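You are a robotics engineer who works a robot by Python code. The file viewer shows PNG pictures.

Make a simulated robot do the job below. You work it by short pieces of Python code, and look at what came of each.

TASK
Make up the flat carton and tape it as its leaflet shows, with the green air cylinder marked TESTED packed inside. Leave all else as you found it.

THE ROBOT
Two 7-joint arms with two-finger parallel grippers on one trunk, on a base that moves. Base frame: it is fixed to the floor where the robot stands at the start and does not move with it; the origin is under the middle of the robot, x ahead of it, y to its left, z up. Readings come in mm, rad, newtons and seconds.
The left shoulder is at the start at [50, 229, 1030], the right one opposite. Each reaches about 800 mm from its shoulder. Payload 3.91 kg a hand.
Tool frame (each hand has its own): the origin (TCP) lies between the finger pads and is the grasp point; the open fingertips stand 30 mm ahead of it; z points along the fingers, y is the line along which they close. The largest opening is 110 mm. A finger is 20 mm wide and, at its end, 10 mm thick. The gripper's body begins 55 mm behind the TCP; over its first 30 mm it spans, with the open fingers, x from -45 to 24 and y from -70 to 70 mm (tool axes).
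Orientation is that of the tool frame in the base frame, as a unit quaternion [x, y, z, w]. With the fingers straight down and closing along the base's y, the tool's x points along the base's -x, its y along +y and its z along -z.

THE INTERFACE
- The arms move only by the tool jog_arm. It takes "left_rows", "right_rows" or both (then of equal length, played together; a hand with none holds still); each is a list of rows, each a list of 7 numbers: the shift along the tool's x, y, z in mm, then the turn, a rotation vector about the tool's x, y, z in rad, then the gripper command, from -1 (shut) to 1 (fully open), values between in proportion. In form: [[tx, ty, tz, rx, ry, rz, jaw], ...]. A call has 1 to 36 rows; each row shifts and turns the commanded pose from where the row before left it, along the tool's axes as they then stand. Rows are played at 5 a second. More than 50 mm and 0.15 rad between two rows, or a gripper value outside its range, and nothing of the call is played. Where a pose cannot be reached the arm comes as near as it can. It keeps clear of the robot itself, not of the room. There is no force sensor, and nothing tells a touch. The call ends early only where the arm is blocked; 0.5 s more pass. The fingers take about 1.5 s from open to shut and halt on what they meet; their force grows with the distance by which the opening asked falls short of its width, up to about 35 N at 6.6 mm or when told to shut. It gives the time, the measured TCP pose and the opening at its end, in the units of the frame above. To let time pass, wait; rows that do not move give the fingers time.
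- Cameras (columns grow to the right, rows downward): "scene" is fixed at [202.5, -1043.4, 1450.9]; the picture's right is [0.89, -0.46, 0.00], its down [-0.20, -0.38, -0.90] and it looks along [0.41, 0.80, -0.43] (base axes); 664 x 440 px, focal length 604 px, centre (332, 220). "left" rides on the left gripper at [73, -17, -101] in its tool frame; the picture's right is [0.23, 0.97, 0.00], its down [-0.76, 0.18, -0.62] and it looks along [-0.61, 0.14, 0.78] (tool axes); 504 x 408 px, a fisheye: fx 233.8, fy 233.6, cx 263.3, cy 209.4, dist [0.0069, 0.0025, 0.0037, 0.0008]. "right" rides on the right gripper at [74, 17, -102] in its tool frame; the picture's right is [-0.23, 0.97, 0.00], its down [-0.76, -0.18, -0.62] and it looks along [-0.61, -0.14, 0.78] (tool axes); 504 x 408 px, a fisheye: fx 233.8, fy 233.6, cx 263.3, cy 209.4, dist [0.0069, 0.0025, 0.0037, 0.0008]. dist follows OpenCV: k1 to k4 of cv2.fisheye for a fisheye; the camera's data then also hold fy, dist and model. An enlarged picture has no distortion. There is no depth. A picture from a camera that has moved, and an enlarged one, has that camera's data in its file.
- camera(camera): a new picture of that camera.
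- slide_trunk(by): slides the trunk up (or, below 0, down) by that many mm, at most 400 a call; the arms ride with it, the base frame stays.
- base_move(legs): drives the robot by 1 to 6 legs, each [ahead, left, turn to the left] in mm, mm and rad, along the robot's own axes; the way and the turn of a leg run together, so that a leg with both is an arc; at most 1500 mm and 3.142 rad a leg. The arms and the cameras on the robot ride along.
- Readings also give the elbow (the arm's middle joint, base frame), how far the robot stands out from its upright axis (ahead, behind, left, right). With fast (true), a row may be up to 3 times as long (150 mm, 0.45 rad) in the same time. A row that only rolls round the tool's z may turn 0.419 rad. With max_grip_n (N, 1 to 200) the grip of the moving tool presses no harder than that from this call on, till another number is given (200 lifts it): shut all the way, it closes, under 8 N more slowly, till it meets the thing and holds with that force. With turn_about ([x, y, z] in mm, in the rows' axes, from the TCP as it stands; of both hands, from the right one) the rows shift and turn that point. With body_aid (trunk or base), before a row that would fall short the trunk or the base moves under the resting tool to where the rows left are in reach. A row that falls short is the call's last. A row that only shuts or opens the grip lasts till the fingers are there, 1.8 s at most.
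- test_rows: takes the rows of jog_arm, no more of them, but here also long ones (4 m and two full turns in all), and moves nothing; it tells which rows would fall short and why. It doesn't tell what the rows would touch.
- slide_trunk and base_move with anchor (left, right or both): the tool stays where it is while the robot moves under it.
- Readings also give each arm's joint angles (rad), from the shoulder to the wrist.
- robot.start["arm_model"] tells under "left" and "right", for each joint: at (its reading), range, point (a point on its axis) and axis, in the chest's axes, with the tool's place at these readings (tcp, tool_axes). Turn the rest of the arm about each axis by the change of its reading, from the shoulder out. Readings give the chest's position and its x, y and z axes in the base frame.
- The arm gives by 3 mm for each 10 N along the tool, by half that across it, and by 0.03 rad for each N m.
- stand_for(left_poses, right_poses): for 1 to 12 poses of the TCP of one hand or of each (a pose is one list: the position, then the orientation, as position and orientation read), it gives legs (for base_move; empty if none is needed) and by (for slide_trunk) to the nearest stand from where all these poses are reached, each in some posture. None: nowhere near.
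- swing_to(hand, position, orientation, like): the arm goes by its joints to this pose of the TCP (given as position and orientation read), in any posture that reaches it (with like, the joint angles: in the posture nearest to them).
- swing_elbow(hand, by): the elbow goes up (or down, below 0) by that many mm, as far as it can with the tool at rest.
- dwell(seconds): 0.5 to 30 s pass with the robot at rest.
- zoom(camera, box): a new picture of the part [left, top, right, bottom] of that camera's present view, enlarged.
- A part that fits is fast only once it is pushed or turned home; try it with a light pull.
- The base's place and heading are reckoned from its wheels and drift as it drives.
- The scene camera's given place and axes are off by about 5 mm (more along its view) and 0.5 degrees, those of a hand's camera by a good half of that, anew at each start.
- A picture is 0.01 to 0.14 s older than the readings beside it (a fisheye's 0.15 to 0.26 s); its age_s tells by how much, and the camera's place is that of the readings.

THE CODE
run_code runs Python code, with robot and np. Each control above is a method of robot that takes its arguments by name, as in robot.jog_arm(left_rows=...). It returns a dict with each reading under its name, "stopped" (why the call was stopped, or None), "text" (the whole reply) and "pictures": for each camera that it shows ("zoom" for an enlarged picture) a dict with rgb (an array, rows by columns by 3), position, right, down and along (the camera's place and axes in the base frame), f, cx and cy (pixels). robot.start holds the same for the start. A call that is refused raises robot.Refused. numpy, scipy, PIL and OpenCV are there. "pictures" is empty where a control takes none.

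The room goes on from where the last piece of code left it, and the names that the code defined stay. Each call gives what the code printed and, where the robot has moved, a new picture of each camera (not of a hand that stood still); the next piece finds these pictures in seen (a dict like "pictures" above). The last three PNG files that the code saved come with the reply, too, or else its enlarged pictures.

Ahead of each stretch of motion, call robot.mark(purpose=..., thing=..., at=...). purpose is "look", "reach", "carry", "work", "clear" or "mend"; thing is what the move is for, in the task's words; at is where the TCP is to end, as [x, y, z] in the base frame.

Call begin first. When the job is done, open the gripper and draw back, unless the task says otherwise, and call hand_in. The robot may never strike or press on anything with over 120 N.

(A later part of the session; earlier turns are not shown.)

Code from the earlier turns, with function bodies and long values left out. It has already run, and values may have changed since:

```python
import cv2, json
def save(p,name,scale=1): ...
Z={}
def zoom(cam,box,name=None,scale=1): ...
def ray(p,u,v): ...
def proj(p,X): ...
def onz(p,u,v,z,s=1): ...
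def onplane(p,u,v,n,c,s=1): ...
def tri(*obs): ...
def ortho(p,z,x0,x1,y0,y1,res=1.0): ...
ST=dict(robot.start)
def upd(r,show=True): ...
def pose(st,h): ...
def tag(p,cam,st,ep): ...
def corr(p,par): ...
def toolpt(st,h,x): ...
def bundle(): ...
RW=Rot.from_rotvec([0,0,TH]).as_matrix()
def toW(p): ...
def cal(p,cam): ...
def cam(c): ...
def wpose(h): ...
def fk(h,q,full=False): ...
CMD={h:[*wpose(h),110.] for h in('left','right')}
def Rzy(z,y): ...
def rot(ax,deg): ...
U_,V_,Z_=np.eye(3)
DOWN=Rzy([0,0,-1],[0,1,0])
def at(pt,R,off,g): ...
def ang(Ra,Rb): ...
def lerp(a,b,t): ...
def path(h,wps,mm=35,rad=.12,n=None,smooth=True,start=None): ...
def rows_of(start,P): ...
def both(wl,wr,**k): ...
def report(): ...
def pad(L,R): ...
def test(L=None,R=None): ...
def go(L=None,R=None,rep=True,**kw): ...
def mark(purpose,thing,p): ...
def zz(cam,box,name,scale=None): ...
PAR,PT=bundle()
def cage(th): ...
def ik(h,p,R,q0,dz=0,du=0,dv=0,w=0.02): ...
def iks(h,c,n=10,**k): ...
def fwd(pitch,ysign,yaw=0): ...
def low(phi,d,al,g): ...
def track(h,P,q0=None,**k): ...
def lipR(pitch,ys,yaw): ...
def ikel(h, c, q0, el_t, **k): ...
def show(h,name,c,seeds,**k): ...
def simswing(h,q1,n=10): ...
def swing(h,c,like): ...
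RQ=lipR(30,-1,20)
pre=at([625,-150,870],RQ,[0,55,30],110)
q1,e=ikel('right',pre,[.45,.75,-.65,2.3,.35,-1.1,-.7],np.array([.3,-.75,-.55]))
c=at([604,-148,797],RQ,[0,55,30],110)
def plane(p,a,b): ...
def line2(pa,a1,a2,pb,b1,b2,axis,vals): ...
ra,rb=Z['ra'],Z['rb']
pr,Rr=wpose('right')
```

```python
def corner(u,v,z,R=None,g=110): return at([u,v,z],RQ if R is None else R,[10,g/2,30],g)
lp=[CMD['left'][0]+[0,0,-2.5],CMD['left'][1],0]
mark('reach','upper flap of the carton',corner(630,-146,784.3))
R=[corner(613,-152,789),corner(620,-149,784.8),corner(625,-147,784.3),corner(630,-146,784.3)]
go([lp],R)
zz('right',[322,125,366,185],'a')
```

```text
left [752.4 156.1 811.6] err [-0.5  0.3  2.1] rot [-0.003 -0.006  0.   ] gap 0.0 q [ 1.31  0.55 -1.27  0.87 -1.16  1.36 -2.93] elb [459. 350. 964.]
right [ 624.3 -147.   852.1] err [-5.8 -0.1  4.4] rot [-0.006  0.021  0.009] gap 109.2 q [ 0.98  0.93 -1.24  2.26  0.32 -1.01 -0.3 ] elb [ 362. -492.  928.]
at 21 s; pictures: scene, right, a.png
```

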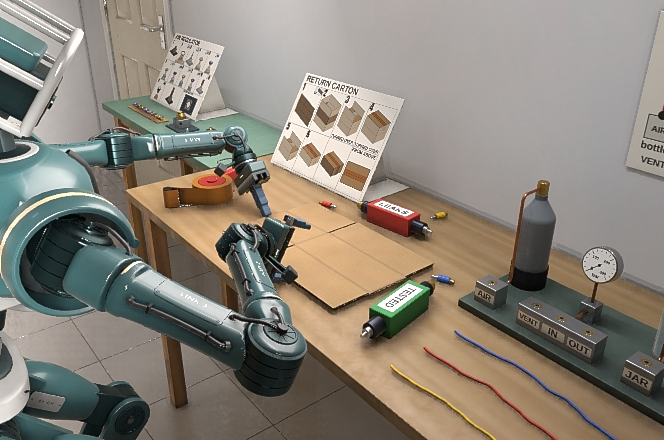

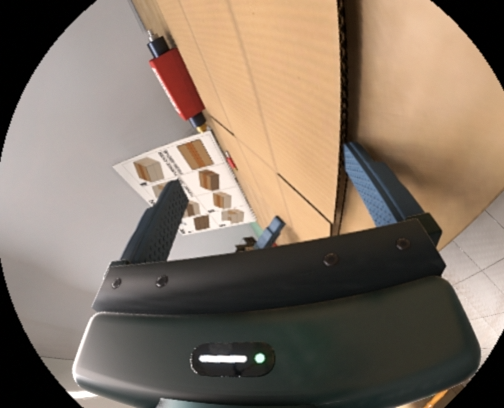

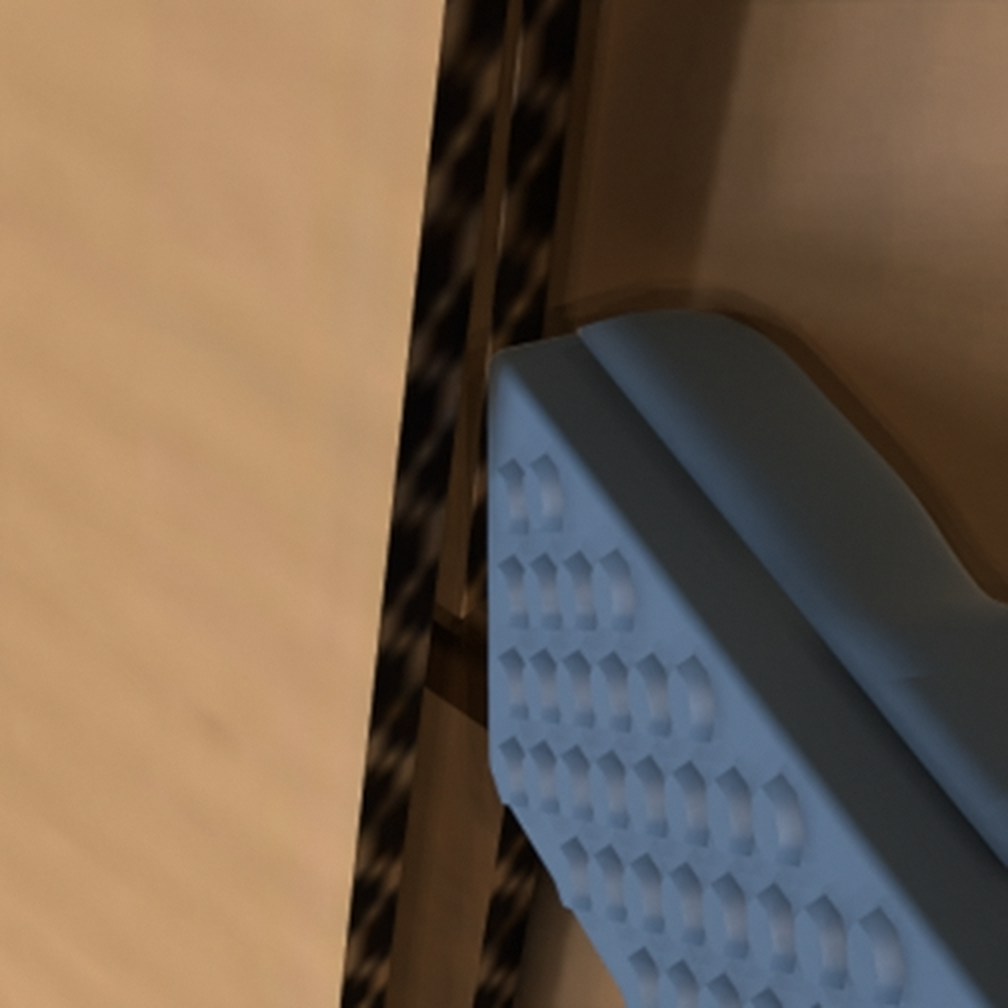

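```python
a=Z['a'];pr,Rr=wpose('right');g=ST['right_finger_gap']
for x in(-10,10): t=pr+Rr@[x,g/2,30];print(t,proj(a,t))
print('top',line2(ra,(727,0),(330,868),a,(445,0),(342,1008),1,[-150]))
print('under at u=625.5',onplane(a,470,350,U_,625.5),onplane(a,410,350,U_,625.5))
print('bottom flap at 629.5',onplane(a,510,150,U_,629.5),onplane(a,563,150,U_,629.5))
print('pad corner ray at u',onplane(a,492,355,U_,(pr+Rr@[10,g/2,30])[0]), a['position'])
zz('scene',[262,255,312,300],'b')
```

```text
[ 617.047 -127.758  792.45 ] [[523.051 813.566]]
[ 623.06  -146.522  789.018] [[523.413 376.786]]
top [array([ 622.6, -150. ,  796.4])]
under at u=625.5 [ 625.5   -146.657  789.365] [ 625.5   -149.158  792.905]
bottom flap at 629.5 [ 629.5   -150.575  783.582] [ 629.5   -148.457  780.33 ]
pad corner ray at u [ 623.06  -149.128  791.072] [ 557.145 -249.296  874.356]
at 21 s; pictures: b.png
```

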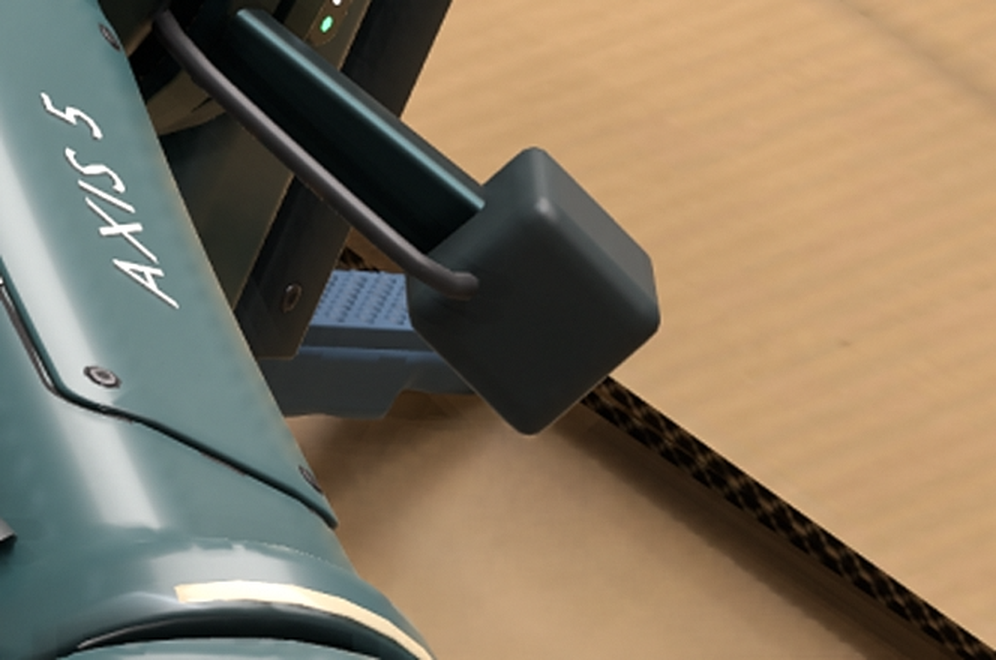

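```python
def over(q,pts,name,lines=()):
    im=q['rgb'].copy()
    for X in pts:
        u,v=proj(q,X)[0];cv2.drawMarker(im,(int(u),int(v)),(0,255,0),0,14,1)
    for a_,b_ in lines:
        uv=proj(q,np.linspace(a_,b_,20));cv2.polylines(im,[np.round(uv*16).astype(np.int32)],False,(0,255,255),1,cv2.LINE_AA,4)
    save(im,name+'.png')
rc=zz('right',[255,40,415,245],'rc')
over(rc,[[718.3,-35.1,789.1],[623.3,-118,780.6]],'rc',[([625.5,-300,789.2],[625.5,-40,789.2])])
s=zz('scene',[300,245,410,318],'b')
over(s,[RW.T@PT['FR'],RW.T@PT['wFR'],RW.T@PT['wBR']],'b')
```

```text
at 21 s; pictures: rc.png, b.png
```

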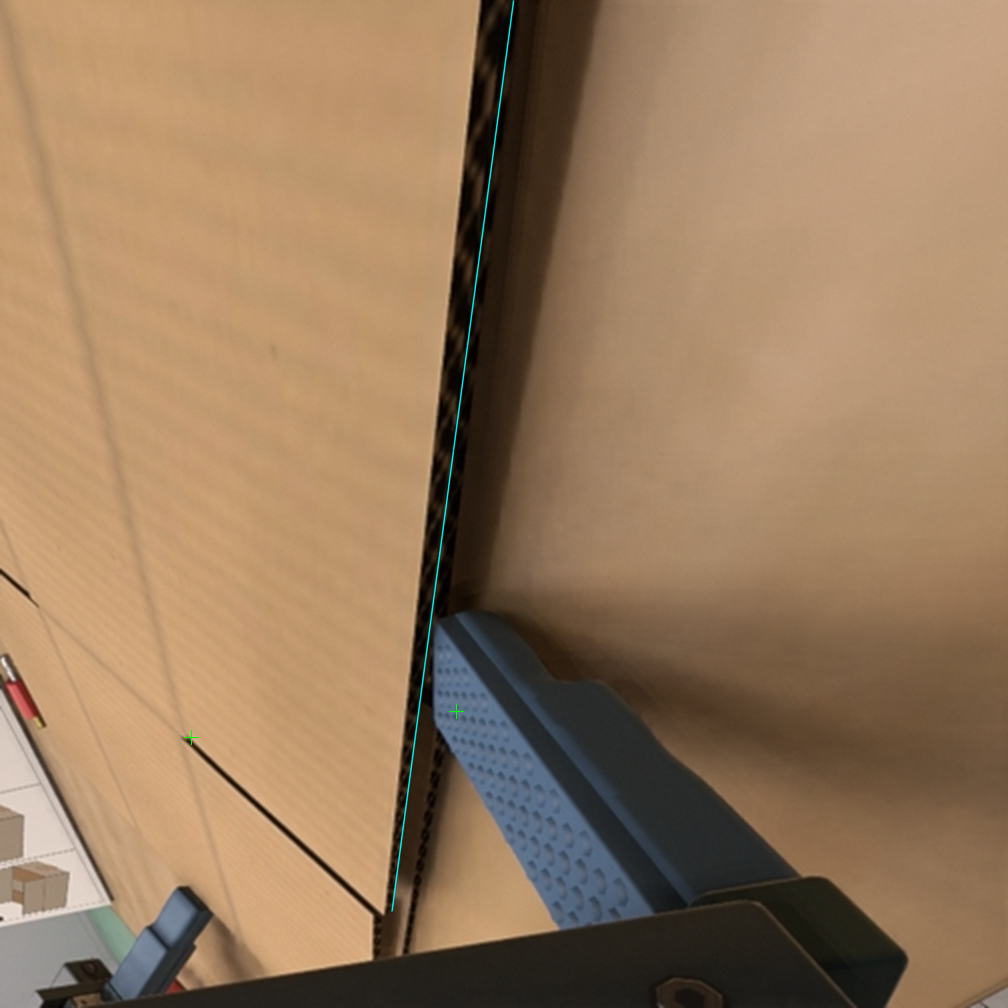

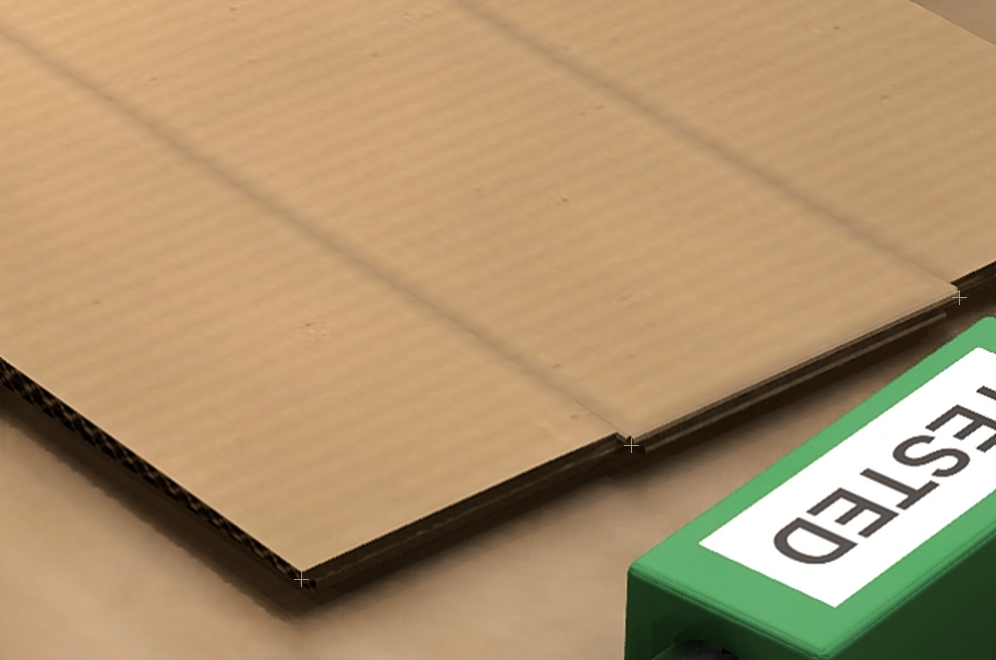

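```python
TZ=780.
RQ=lipR(45,-1,20)
R=[corner(620,-146,790,lipR(31,-1,20)),corner(618,-146,790,lipR(38,-1,20)),corner(619,-146,789,RQ),corner(621,-146,787.3,RQ)]
go(None,R)
pr,Rr=wpose('right');print(pr+Rr@[10,55,30])
a=zz('right',[322,125,366,185],'a')
print('lip at u=625.5',onplane(a,470,350,U_,625.5))
```

```text
left [752.4 156.9 808.8] err [-0.4  1.1 -0.7] rot [-0.003 -0.005 -0.002] gap 0.0 q [ 1.31  0.55 -1.27  0.88 -1.16  1.36 -2.93] elb [459. 353. 967.]
right [ 638.3 -146.6  847.9] err [ 0.8  0.3 -0.6] rot [-0.    -0.003 -0.   ] gap 110.0 q [ 1.1   0.89 -1.23  2.15  0.71 -1.08 -0.41] elb [ 385. -482.  941.]
[ 621.967 -145.743  786.611]
lip at u=625.5 [ 625.5   -141.04   783.187]
at 22 s; pictures: scene, right, a.png
```

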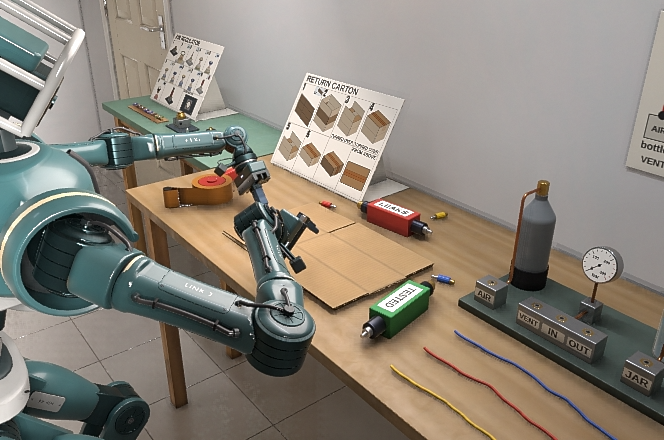

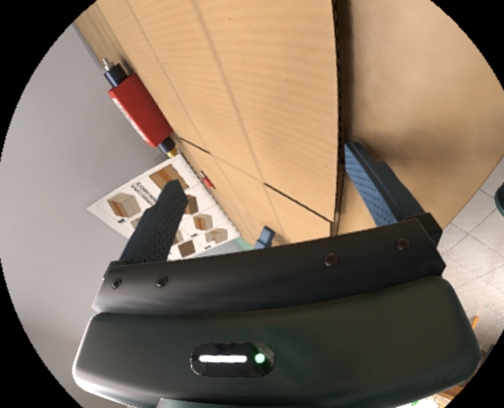

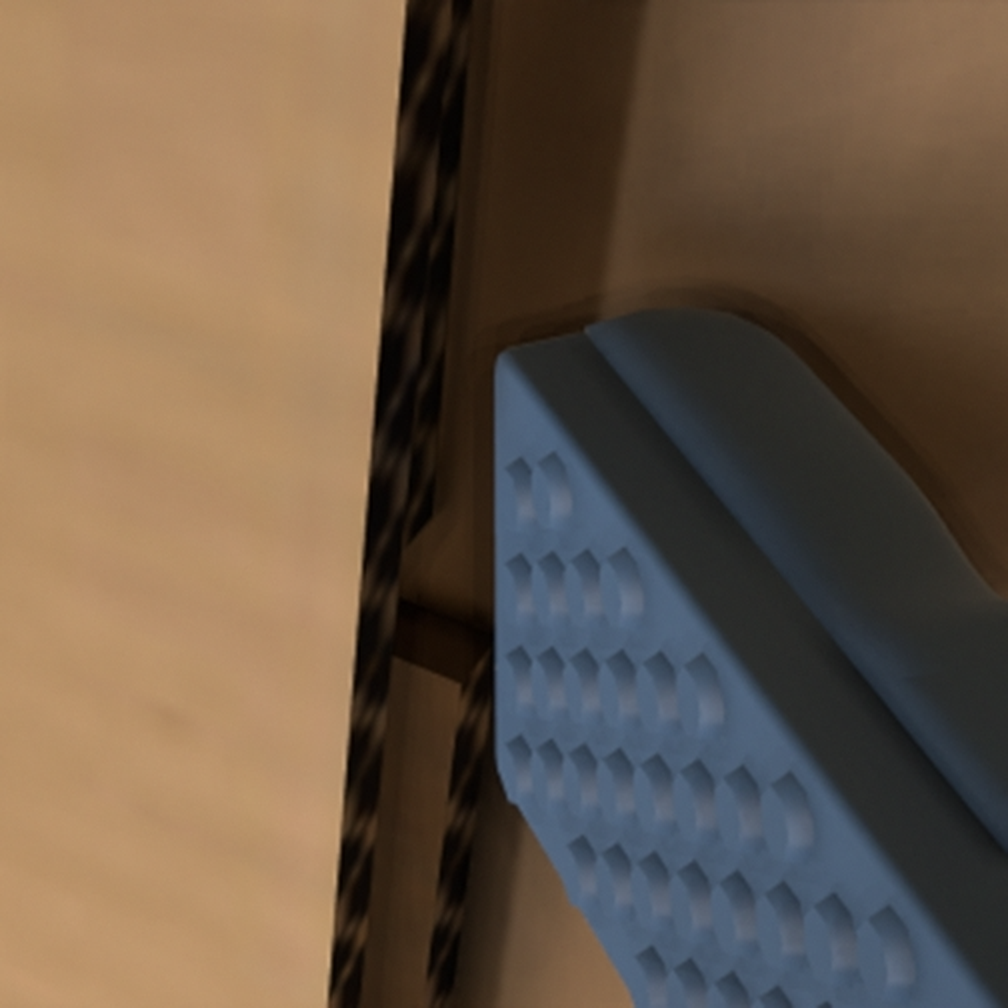

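```python
print(ST['chest position'],ST['chest axes'],ST['robot x, y, heading'])
print('top',line2(ra,(727,0),(330,868),a,(406,0),(329,1008),1,[-150]),line2(rb,(297,0),(243,873),a,(406,0),(329,1008),1,[-150]))
print('B corner',tri((ra,384,784),(a,461,684)),tri((rb,295,650),(a,461,684)))
b=zz('left',[170,60,370,260],'b')
pl,Rl=wpose('left');print('tip',pl+Rl@[0,0,30])
c=zz('right',[240,205,300,265],'c')
```

```text
[144.2, 1.0, 1032.0] [[0.9836, 0.1802, 0.0004], [-0.1802, 0.9836, 0.0], [-0.0004, -0.0001, 1.0]] [145.4, 2.9, 0.183]
top [array([ 622.2, -150. ,  797.3])] [array([ 627.7, -150. ,  786.9])]
B corner (array([ 624.1, -118.6,  781.2]), [0.8, 0.8]) (array([ 626.9, -112.5,  777. ]), [0.6, 0.6])
tip [752.574 137.401 786.014]
at 22 s; pictures: b.png, c.png
```

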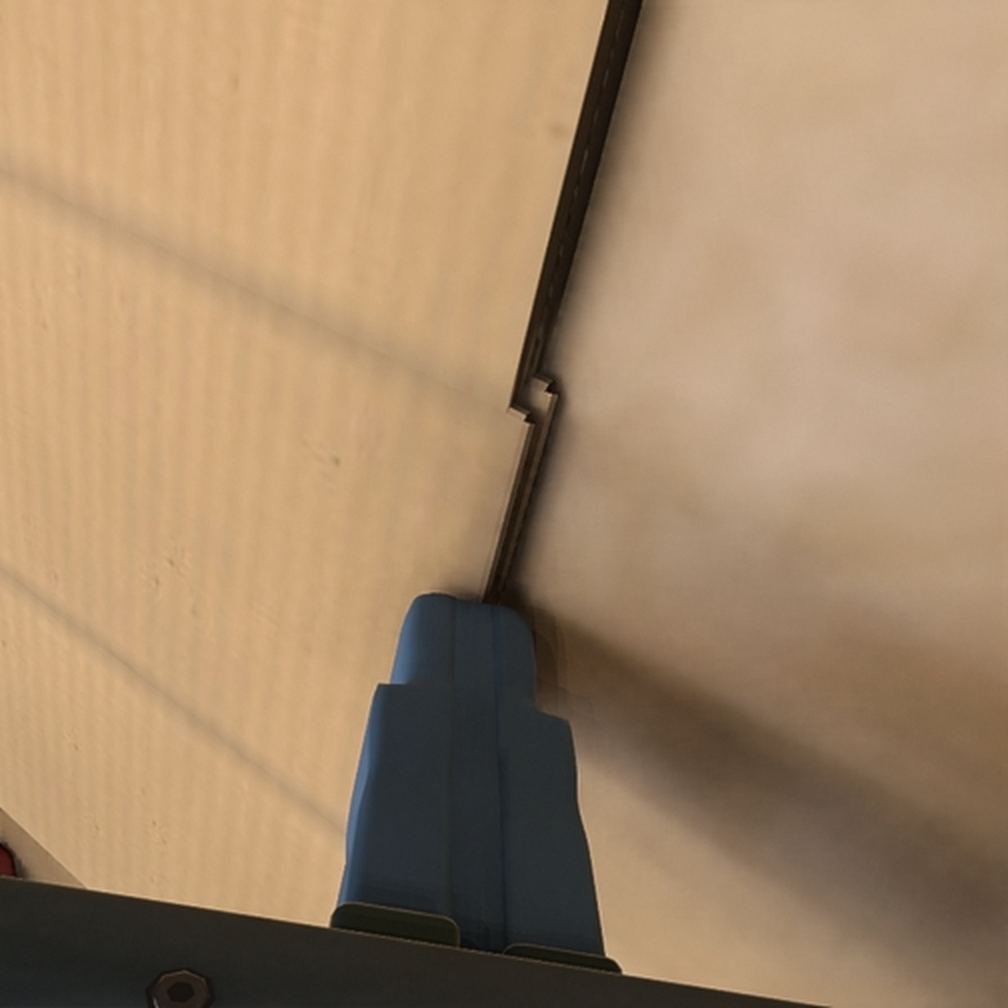

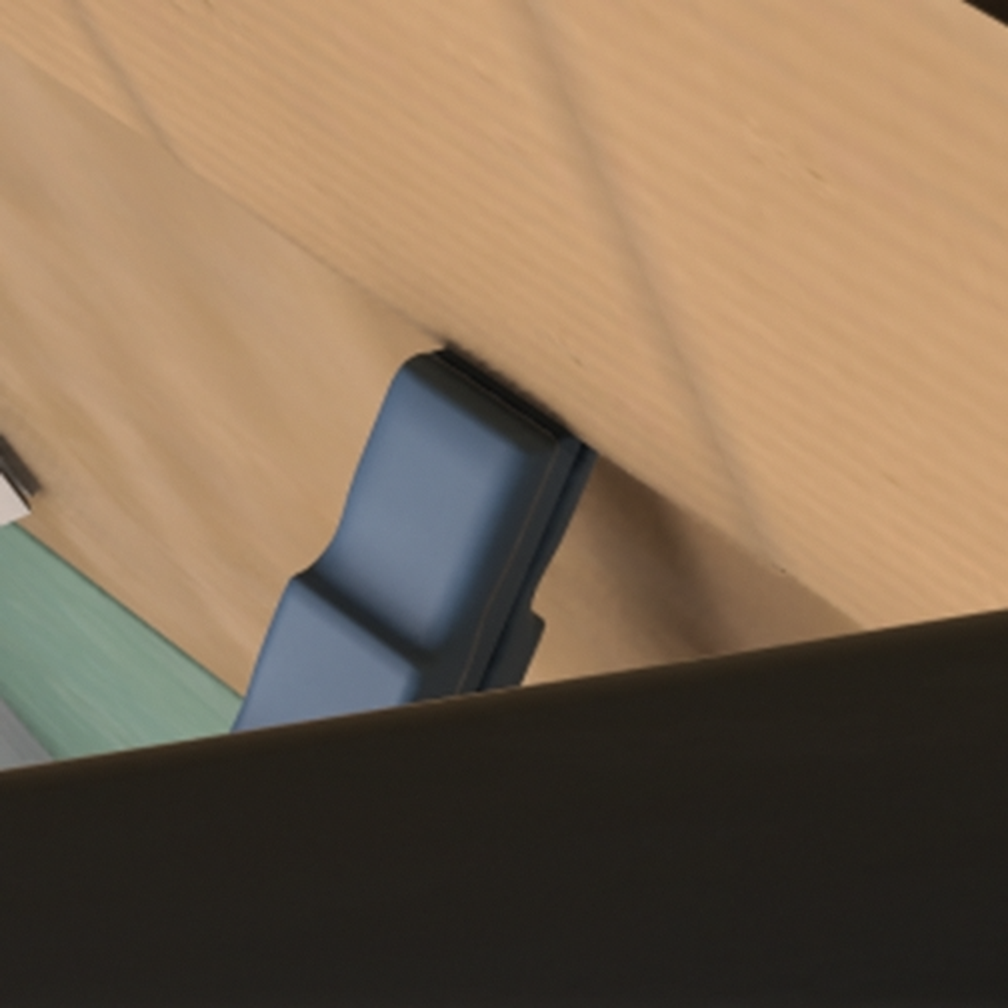

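```python
print('lip',onz(a,406,0,789.2),onz(a,329,1008,789.2),'B',onz(a,461,684,780.6))
print('wFL',onz(b,528,421,783.5),'low',onz(b,557,392,777.5),'edge',onz(b,485,590,783.5))
rc=zz('right',[255,40,415,245],'rc')
s=zz('scene',[300,245,410,318],'s');
```

```text
lip [ 626.622 -162.452  789.2  ] [ 626.014 -101.24   789.2  ] B [ 625.219 -117.86   780.6  ]
wFL [714.071 134.714 783.5  ] low [710.373 134.487 777.5  ] edge [742.104 135.301 783.5  ]
at 22 s; pictures: rc.png, s.png
```

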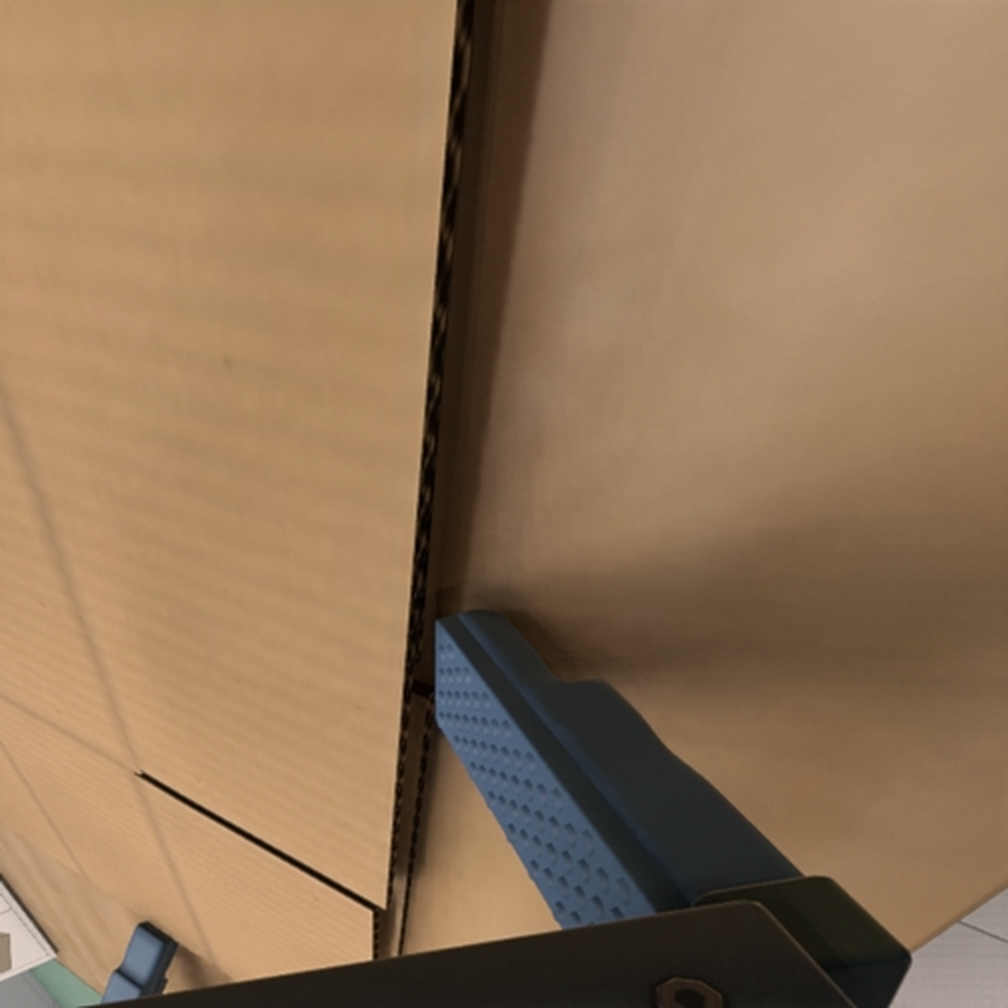

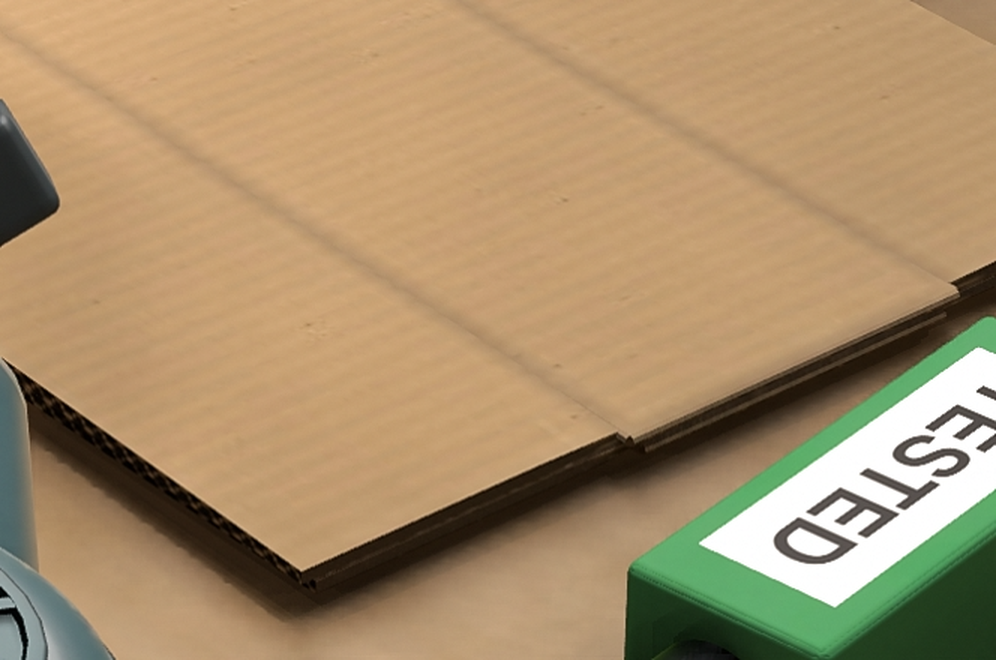

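```python
RL=rot(U_,-26)@DOWN
L=[at([757,137,792],rot(U_,-35)@DOWN,[0,0,30],0),at([760,131.5,791],RL,[0,0,30],0),at([760,131.5,786],RL,[0,0,30],0),at([760,131.5,783.5],RL,[0,0,30],0)]
R=[corner(621,-146,786.3),corner(621,-146,785.5)]
mark('reach','flat carton',L[-1])
go(L,R)
pr,Rr=wpose('right');print(pr+Rr@[10,55,30]);pl,Rl=wpose('left');print('tip',pl+Rl@[0,0,30])
b=zz('left',[170,60,370,260],'b');a=zz('right',[322,125,366,185],'a')
```

```text
Traceback (most recent call last):
  File "code35", line 5, in <module>
    go(L,R)
    ~~^^^^^
  File "code14", line 51, in go
    r=upd(robot.jog_arm(**k,**kw))
          ~~~~~~~~~~~~~^^^^^^^^^^
Refused: row 2 steps farther than a row can; nothing moved
at 22 s; pictures: scene
```

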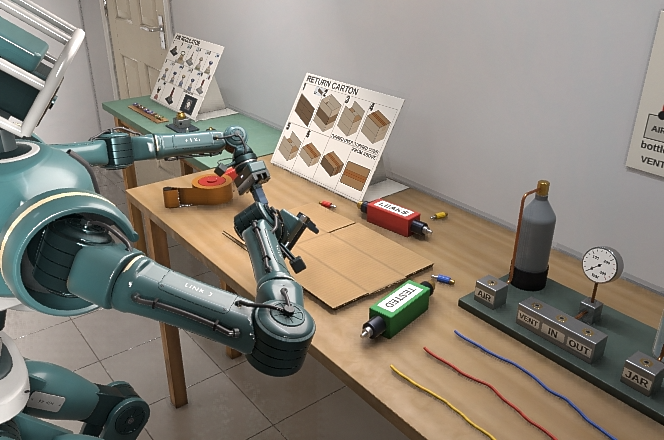

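```python
L[0]=at([757,137,792],rot(U_,-33)@DOWN,[0,0,30],0)
go(L,R)
pr,Rr=wpose('right');print(pr+Rr@[10,55,30]);pl,Rl=wpose('left');print('tip',pl+Rl@[0,0,30])
b=zz('left',[170,60,370,260],'b');a=zz('right',[322,125,366,185],'a')
```

```text
left [759.1 145.1 816.2] err [-0.9  0.5  5.7] rot [-0.007 -0.006  0.003] gap 0.0 q [ 1.41  0.47 -1.39  0.88 -1.33  1.39 -2.78] elb [475. 327. 991.]
right [ 638.2 -146.5  847.4] err [0.6 0.4 0.7] rot [ 0.003 -0.003 -0.   ] gap 109.9 q [ 1.09  0.89 -1.23  2.14  0.71 -1.07 -0.41] elb [ 384. -483.  938.]
[ 621.814 -145.405  786.108]
tip [759.335 131.791 789.323]
at 23 s; pictures: scene, left, b.png, a.png
```

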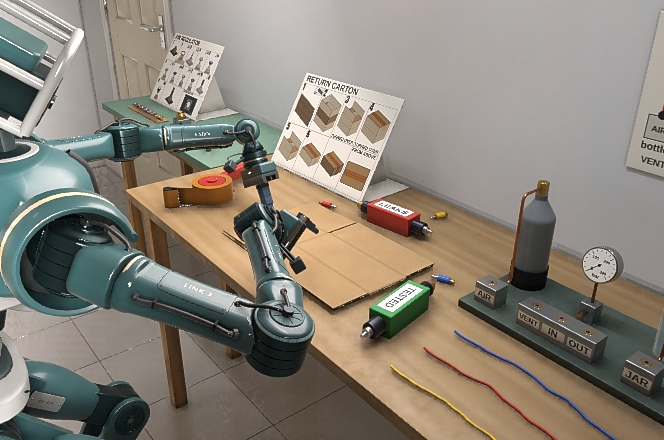

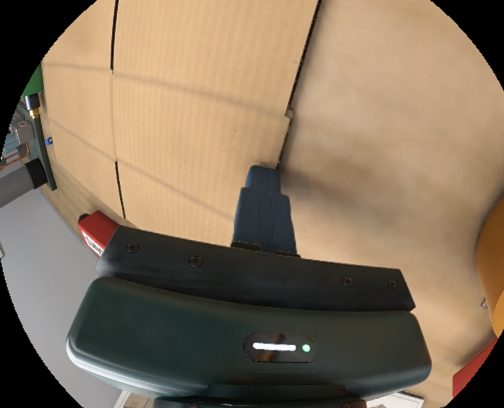

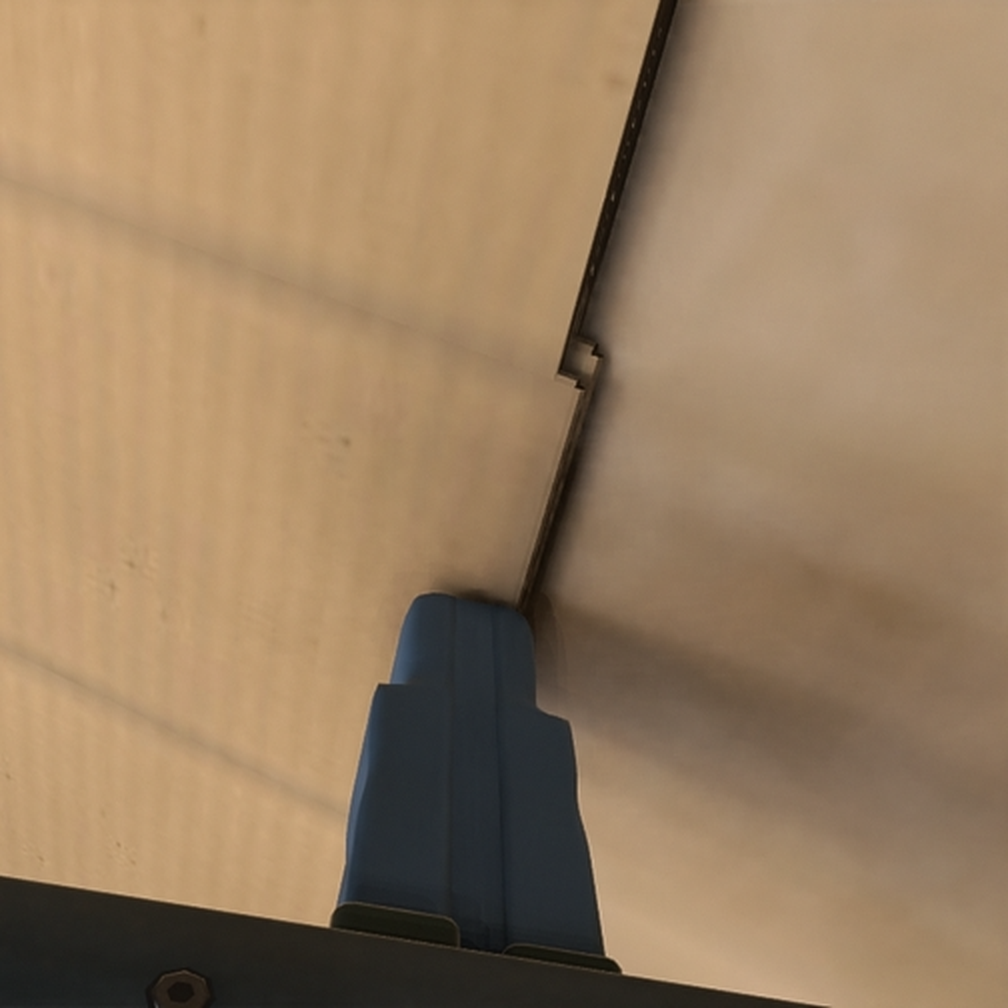

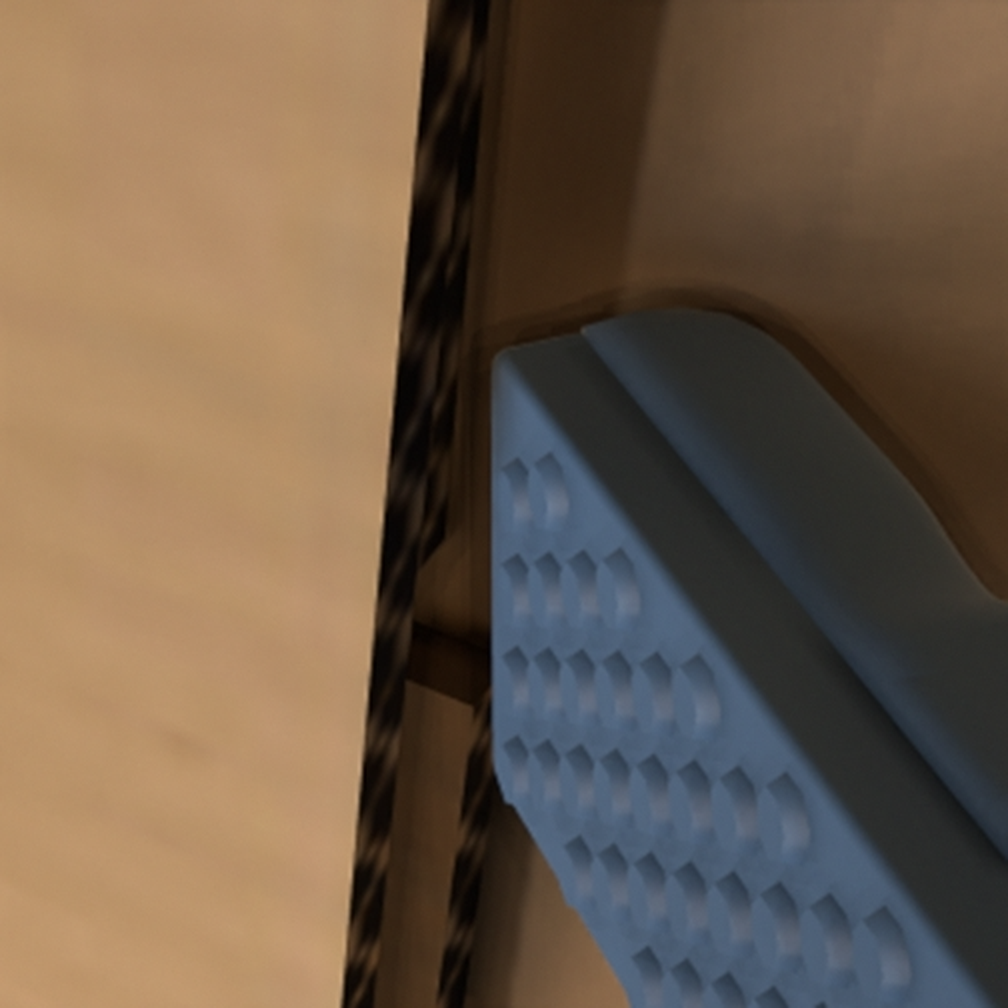

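```python
L=[at([760,131.5,786.3],RL,[0,0,30],0)]
R=[corner(624,-145,786.6),corner(627,-144,786.6),corner(629.5,-143.5,786.8)]
mark('reach','upper flap of the carton',R[-1])
go(L,R)
pr,Rr=wpose('right');print(pr+Rr@[10,55,30])
a=zz('right',[322,125,366,185],'a')
print('lip',onz(a,406,0,789.2))
```

```text
left [759.4 145.  816.4] err [-0.6  0.3  3.1] rot [-0.004 -0.004  0.005] gap 0.0 q [ 1.41  0.47 -1.39  0.88 -1.33  1.39 -2.78] elb [475. 327. 991.]
right [ 644.9 -144.8  847.4] err [-1.2 -0.5 -0.6] rot [-0.003  0.001 -0.001] gap 110.2 q [ 1.1   0.87 -1.23  2.12  0.72 -1.07 -0.42] elb [ 385. -476.  940.]
[ 628.262 -144.151  786.171]
lip [ 634.579 -157.233  789.2  ]
at 24 s; pictures: scene, right, a.png
```

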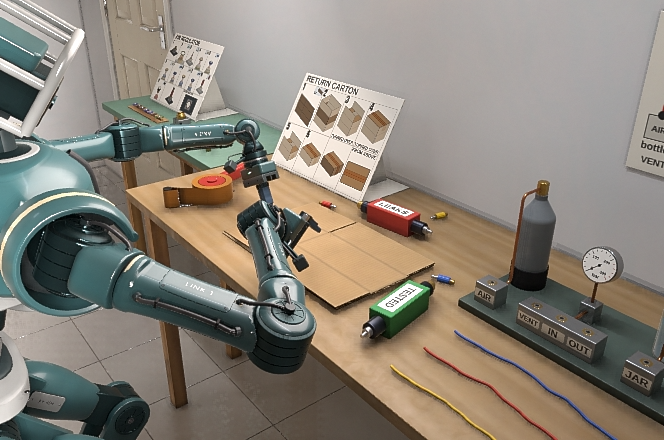

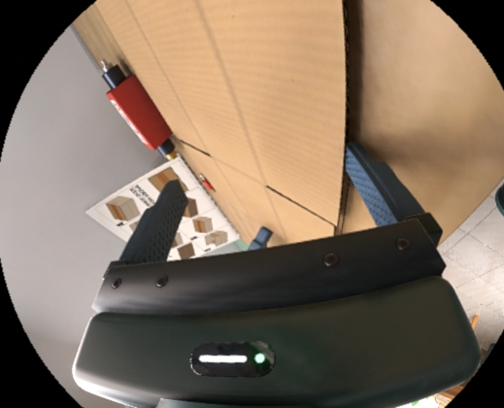

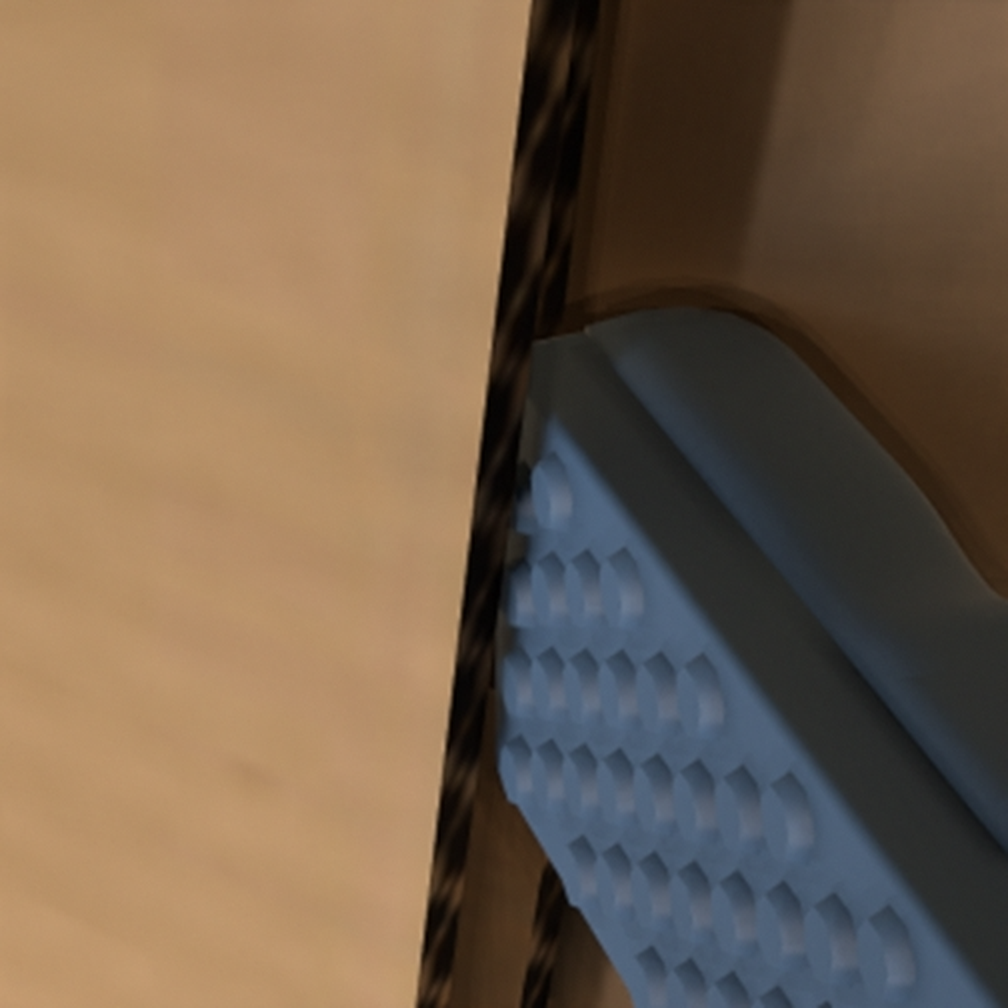

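```python
print('lip',onz(a,532,0,789.2),onz(a,416,1008,789.2))
R=[corner(630.5,-143.3,789),corner(631.5,-143,793,lipR(41,-1,20)),corner(632.5,-143,798,lipR(35,-1,20)),corner(634,-142.5,803,lipR(29,-1,20)),corner(636,-142,809,lipR(23,-1,20))]
mark('work','open the flat carton',R[-1])
go(None,R)
a=zz('right',[290,90,410,220],'a');b=zz('left',[20,0,200,180],'b')
```

```text
lip [ 629.777 -158.826  789.2  ] [629.153 -98.984 789.2  ]
left [759.  144.6 815. ] err [-1.  -0.   1.7] rot [-0.005 -0.008  0.004] gap 0.0 q [ 1.41  0.47 -1.39  0.88 -1.33  1.39 -2.78] elb [475. 327. 991.]
right [ 628.  -142.5  871.1] err [-0.4  0.4 -0.9] rot [ 0.001 -0.003  0.002] gap 110.2 q [ 0.93  0.92 -1.22  2.28  0.13 -1.   -0.26] elb [ 358. -492.  914.]
at 26 s; pictures: scene, right, a.png, b.png
```

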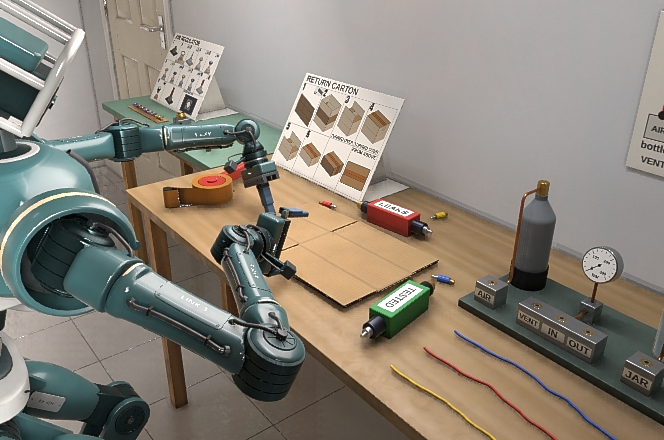

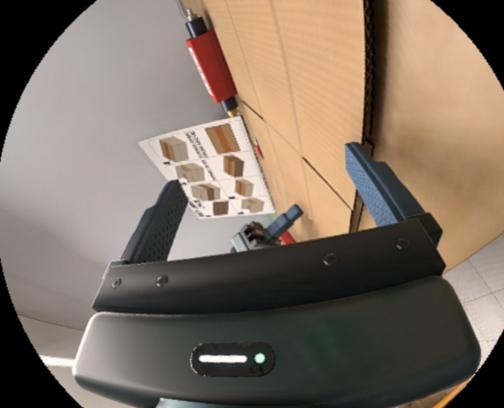

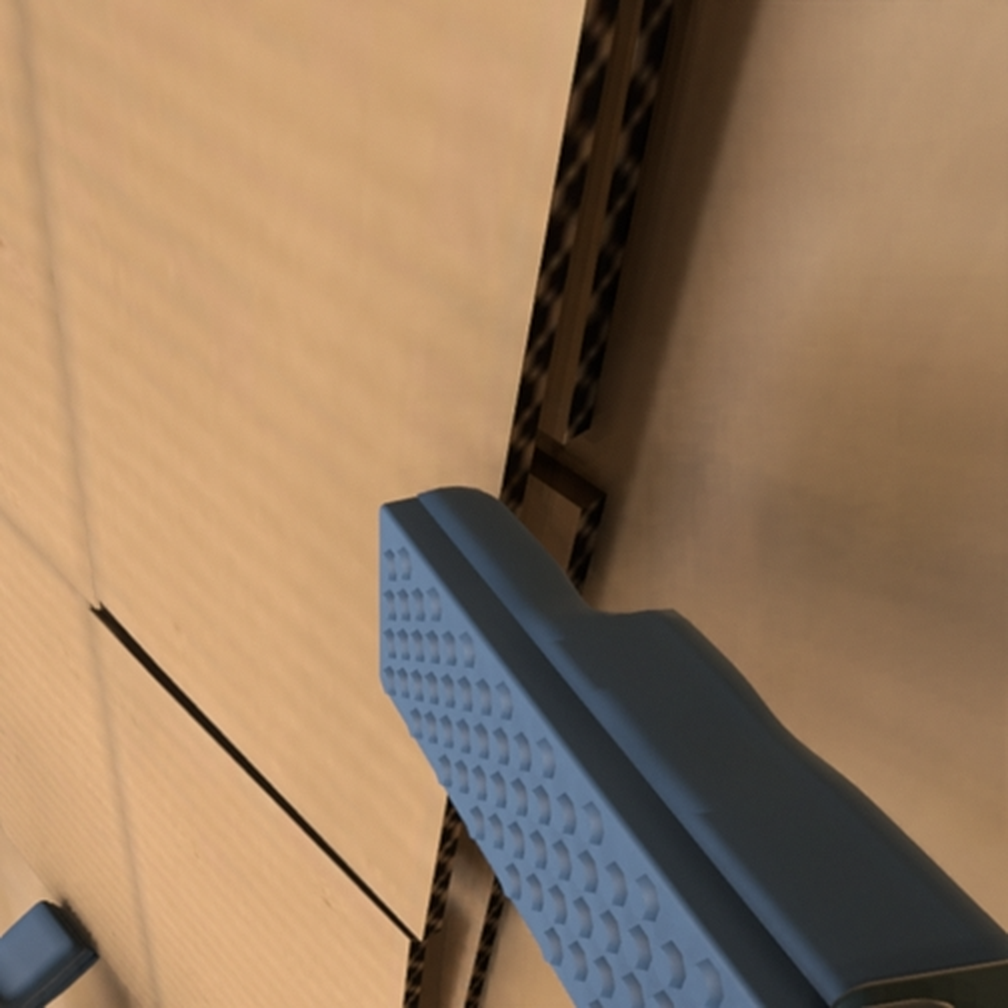

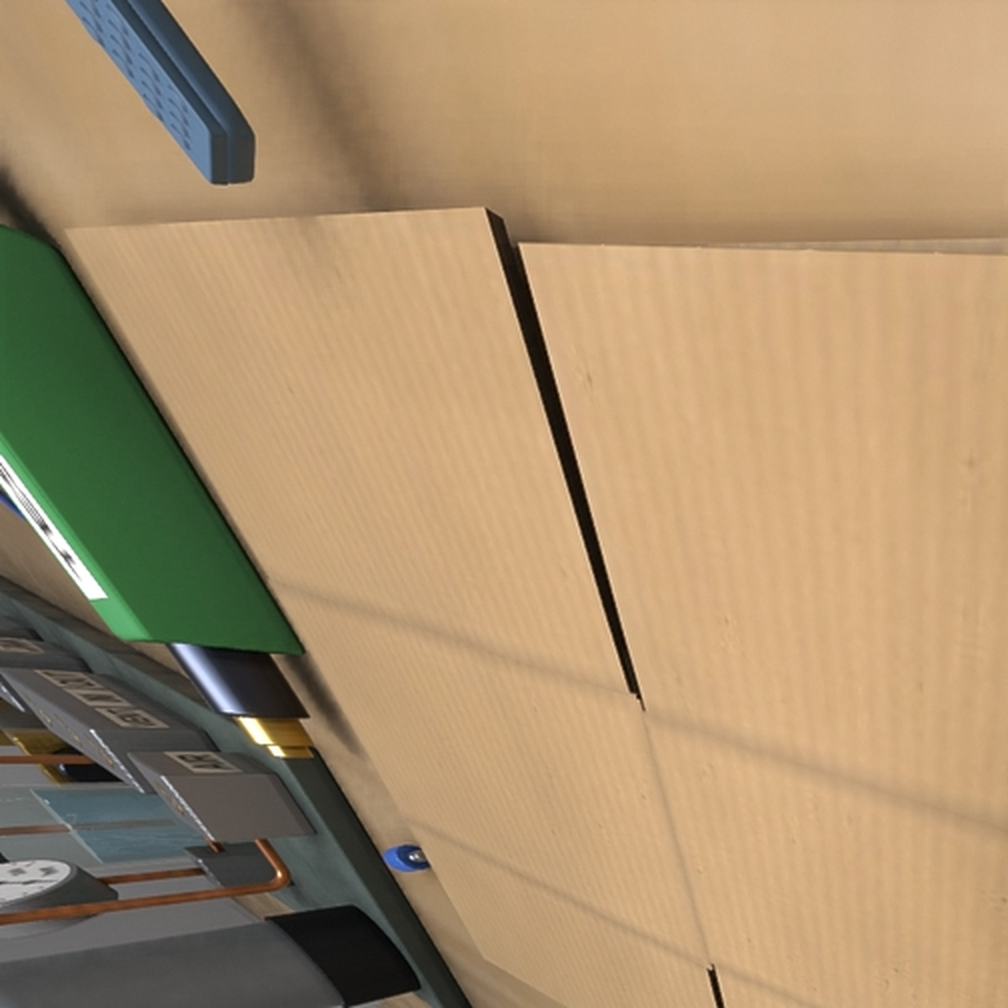

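```python
print('lip',onz(a,586,0,789.2),onz(a,412,940,789.2),'B',onz(a,583,510,780.6))
b=zz('left',[170,60,370,260],'b')
s=zz('scene',[300,215,455,320],'s')
RL2=rot(Z_,2)@rot(U_,-15)@Rzy([0,0,-1],[-1,0,0]);print(RL2)
W=[at([760,136,812],rot(Z_,15)@RL,[0,0,30],20),at([764,140.5,806],RL2,[0,0,30],76),at([764,140.5,790],RL2,[0,0,30],76)]
P=path('left',W,rad=.14);track('left',P);test(P)
```

```text
lip [ 642.967 -175.787  789.2  ] [638.611 -36.185 789.2  ] B [ 637.069 -122.22   780.6  ]
[[ 0.034 -0.999  0.009]
 [-0.965 -0.035 -0.259]
 [ 0.259  0.    -0.966]]
track err 0.0 min margin 0.4 [ 1.5   0.41 -1.53  0.87 -1.39  1.42 -1.1 ] elbow [ 484.  311. 1013.]
every row is in reach
at 26 s; pictures: scene, b.png, s.png
```

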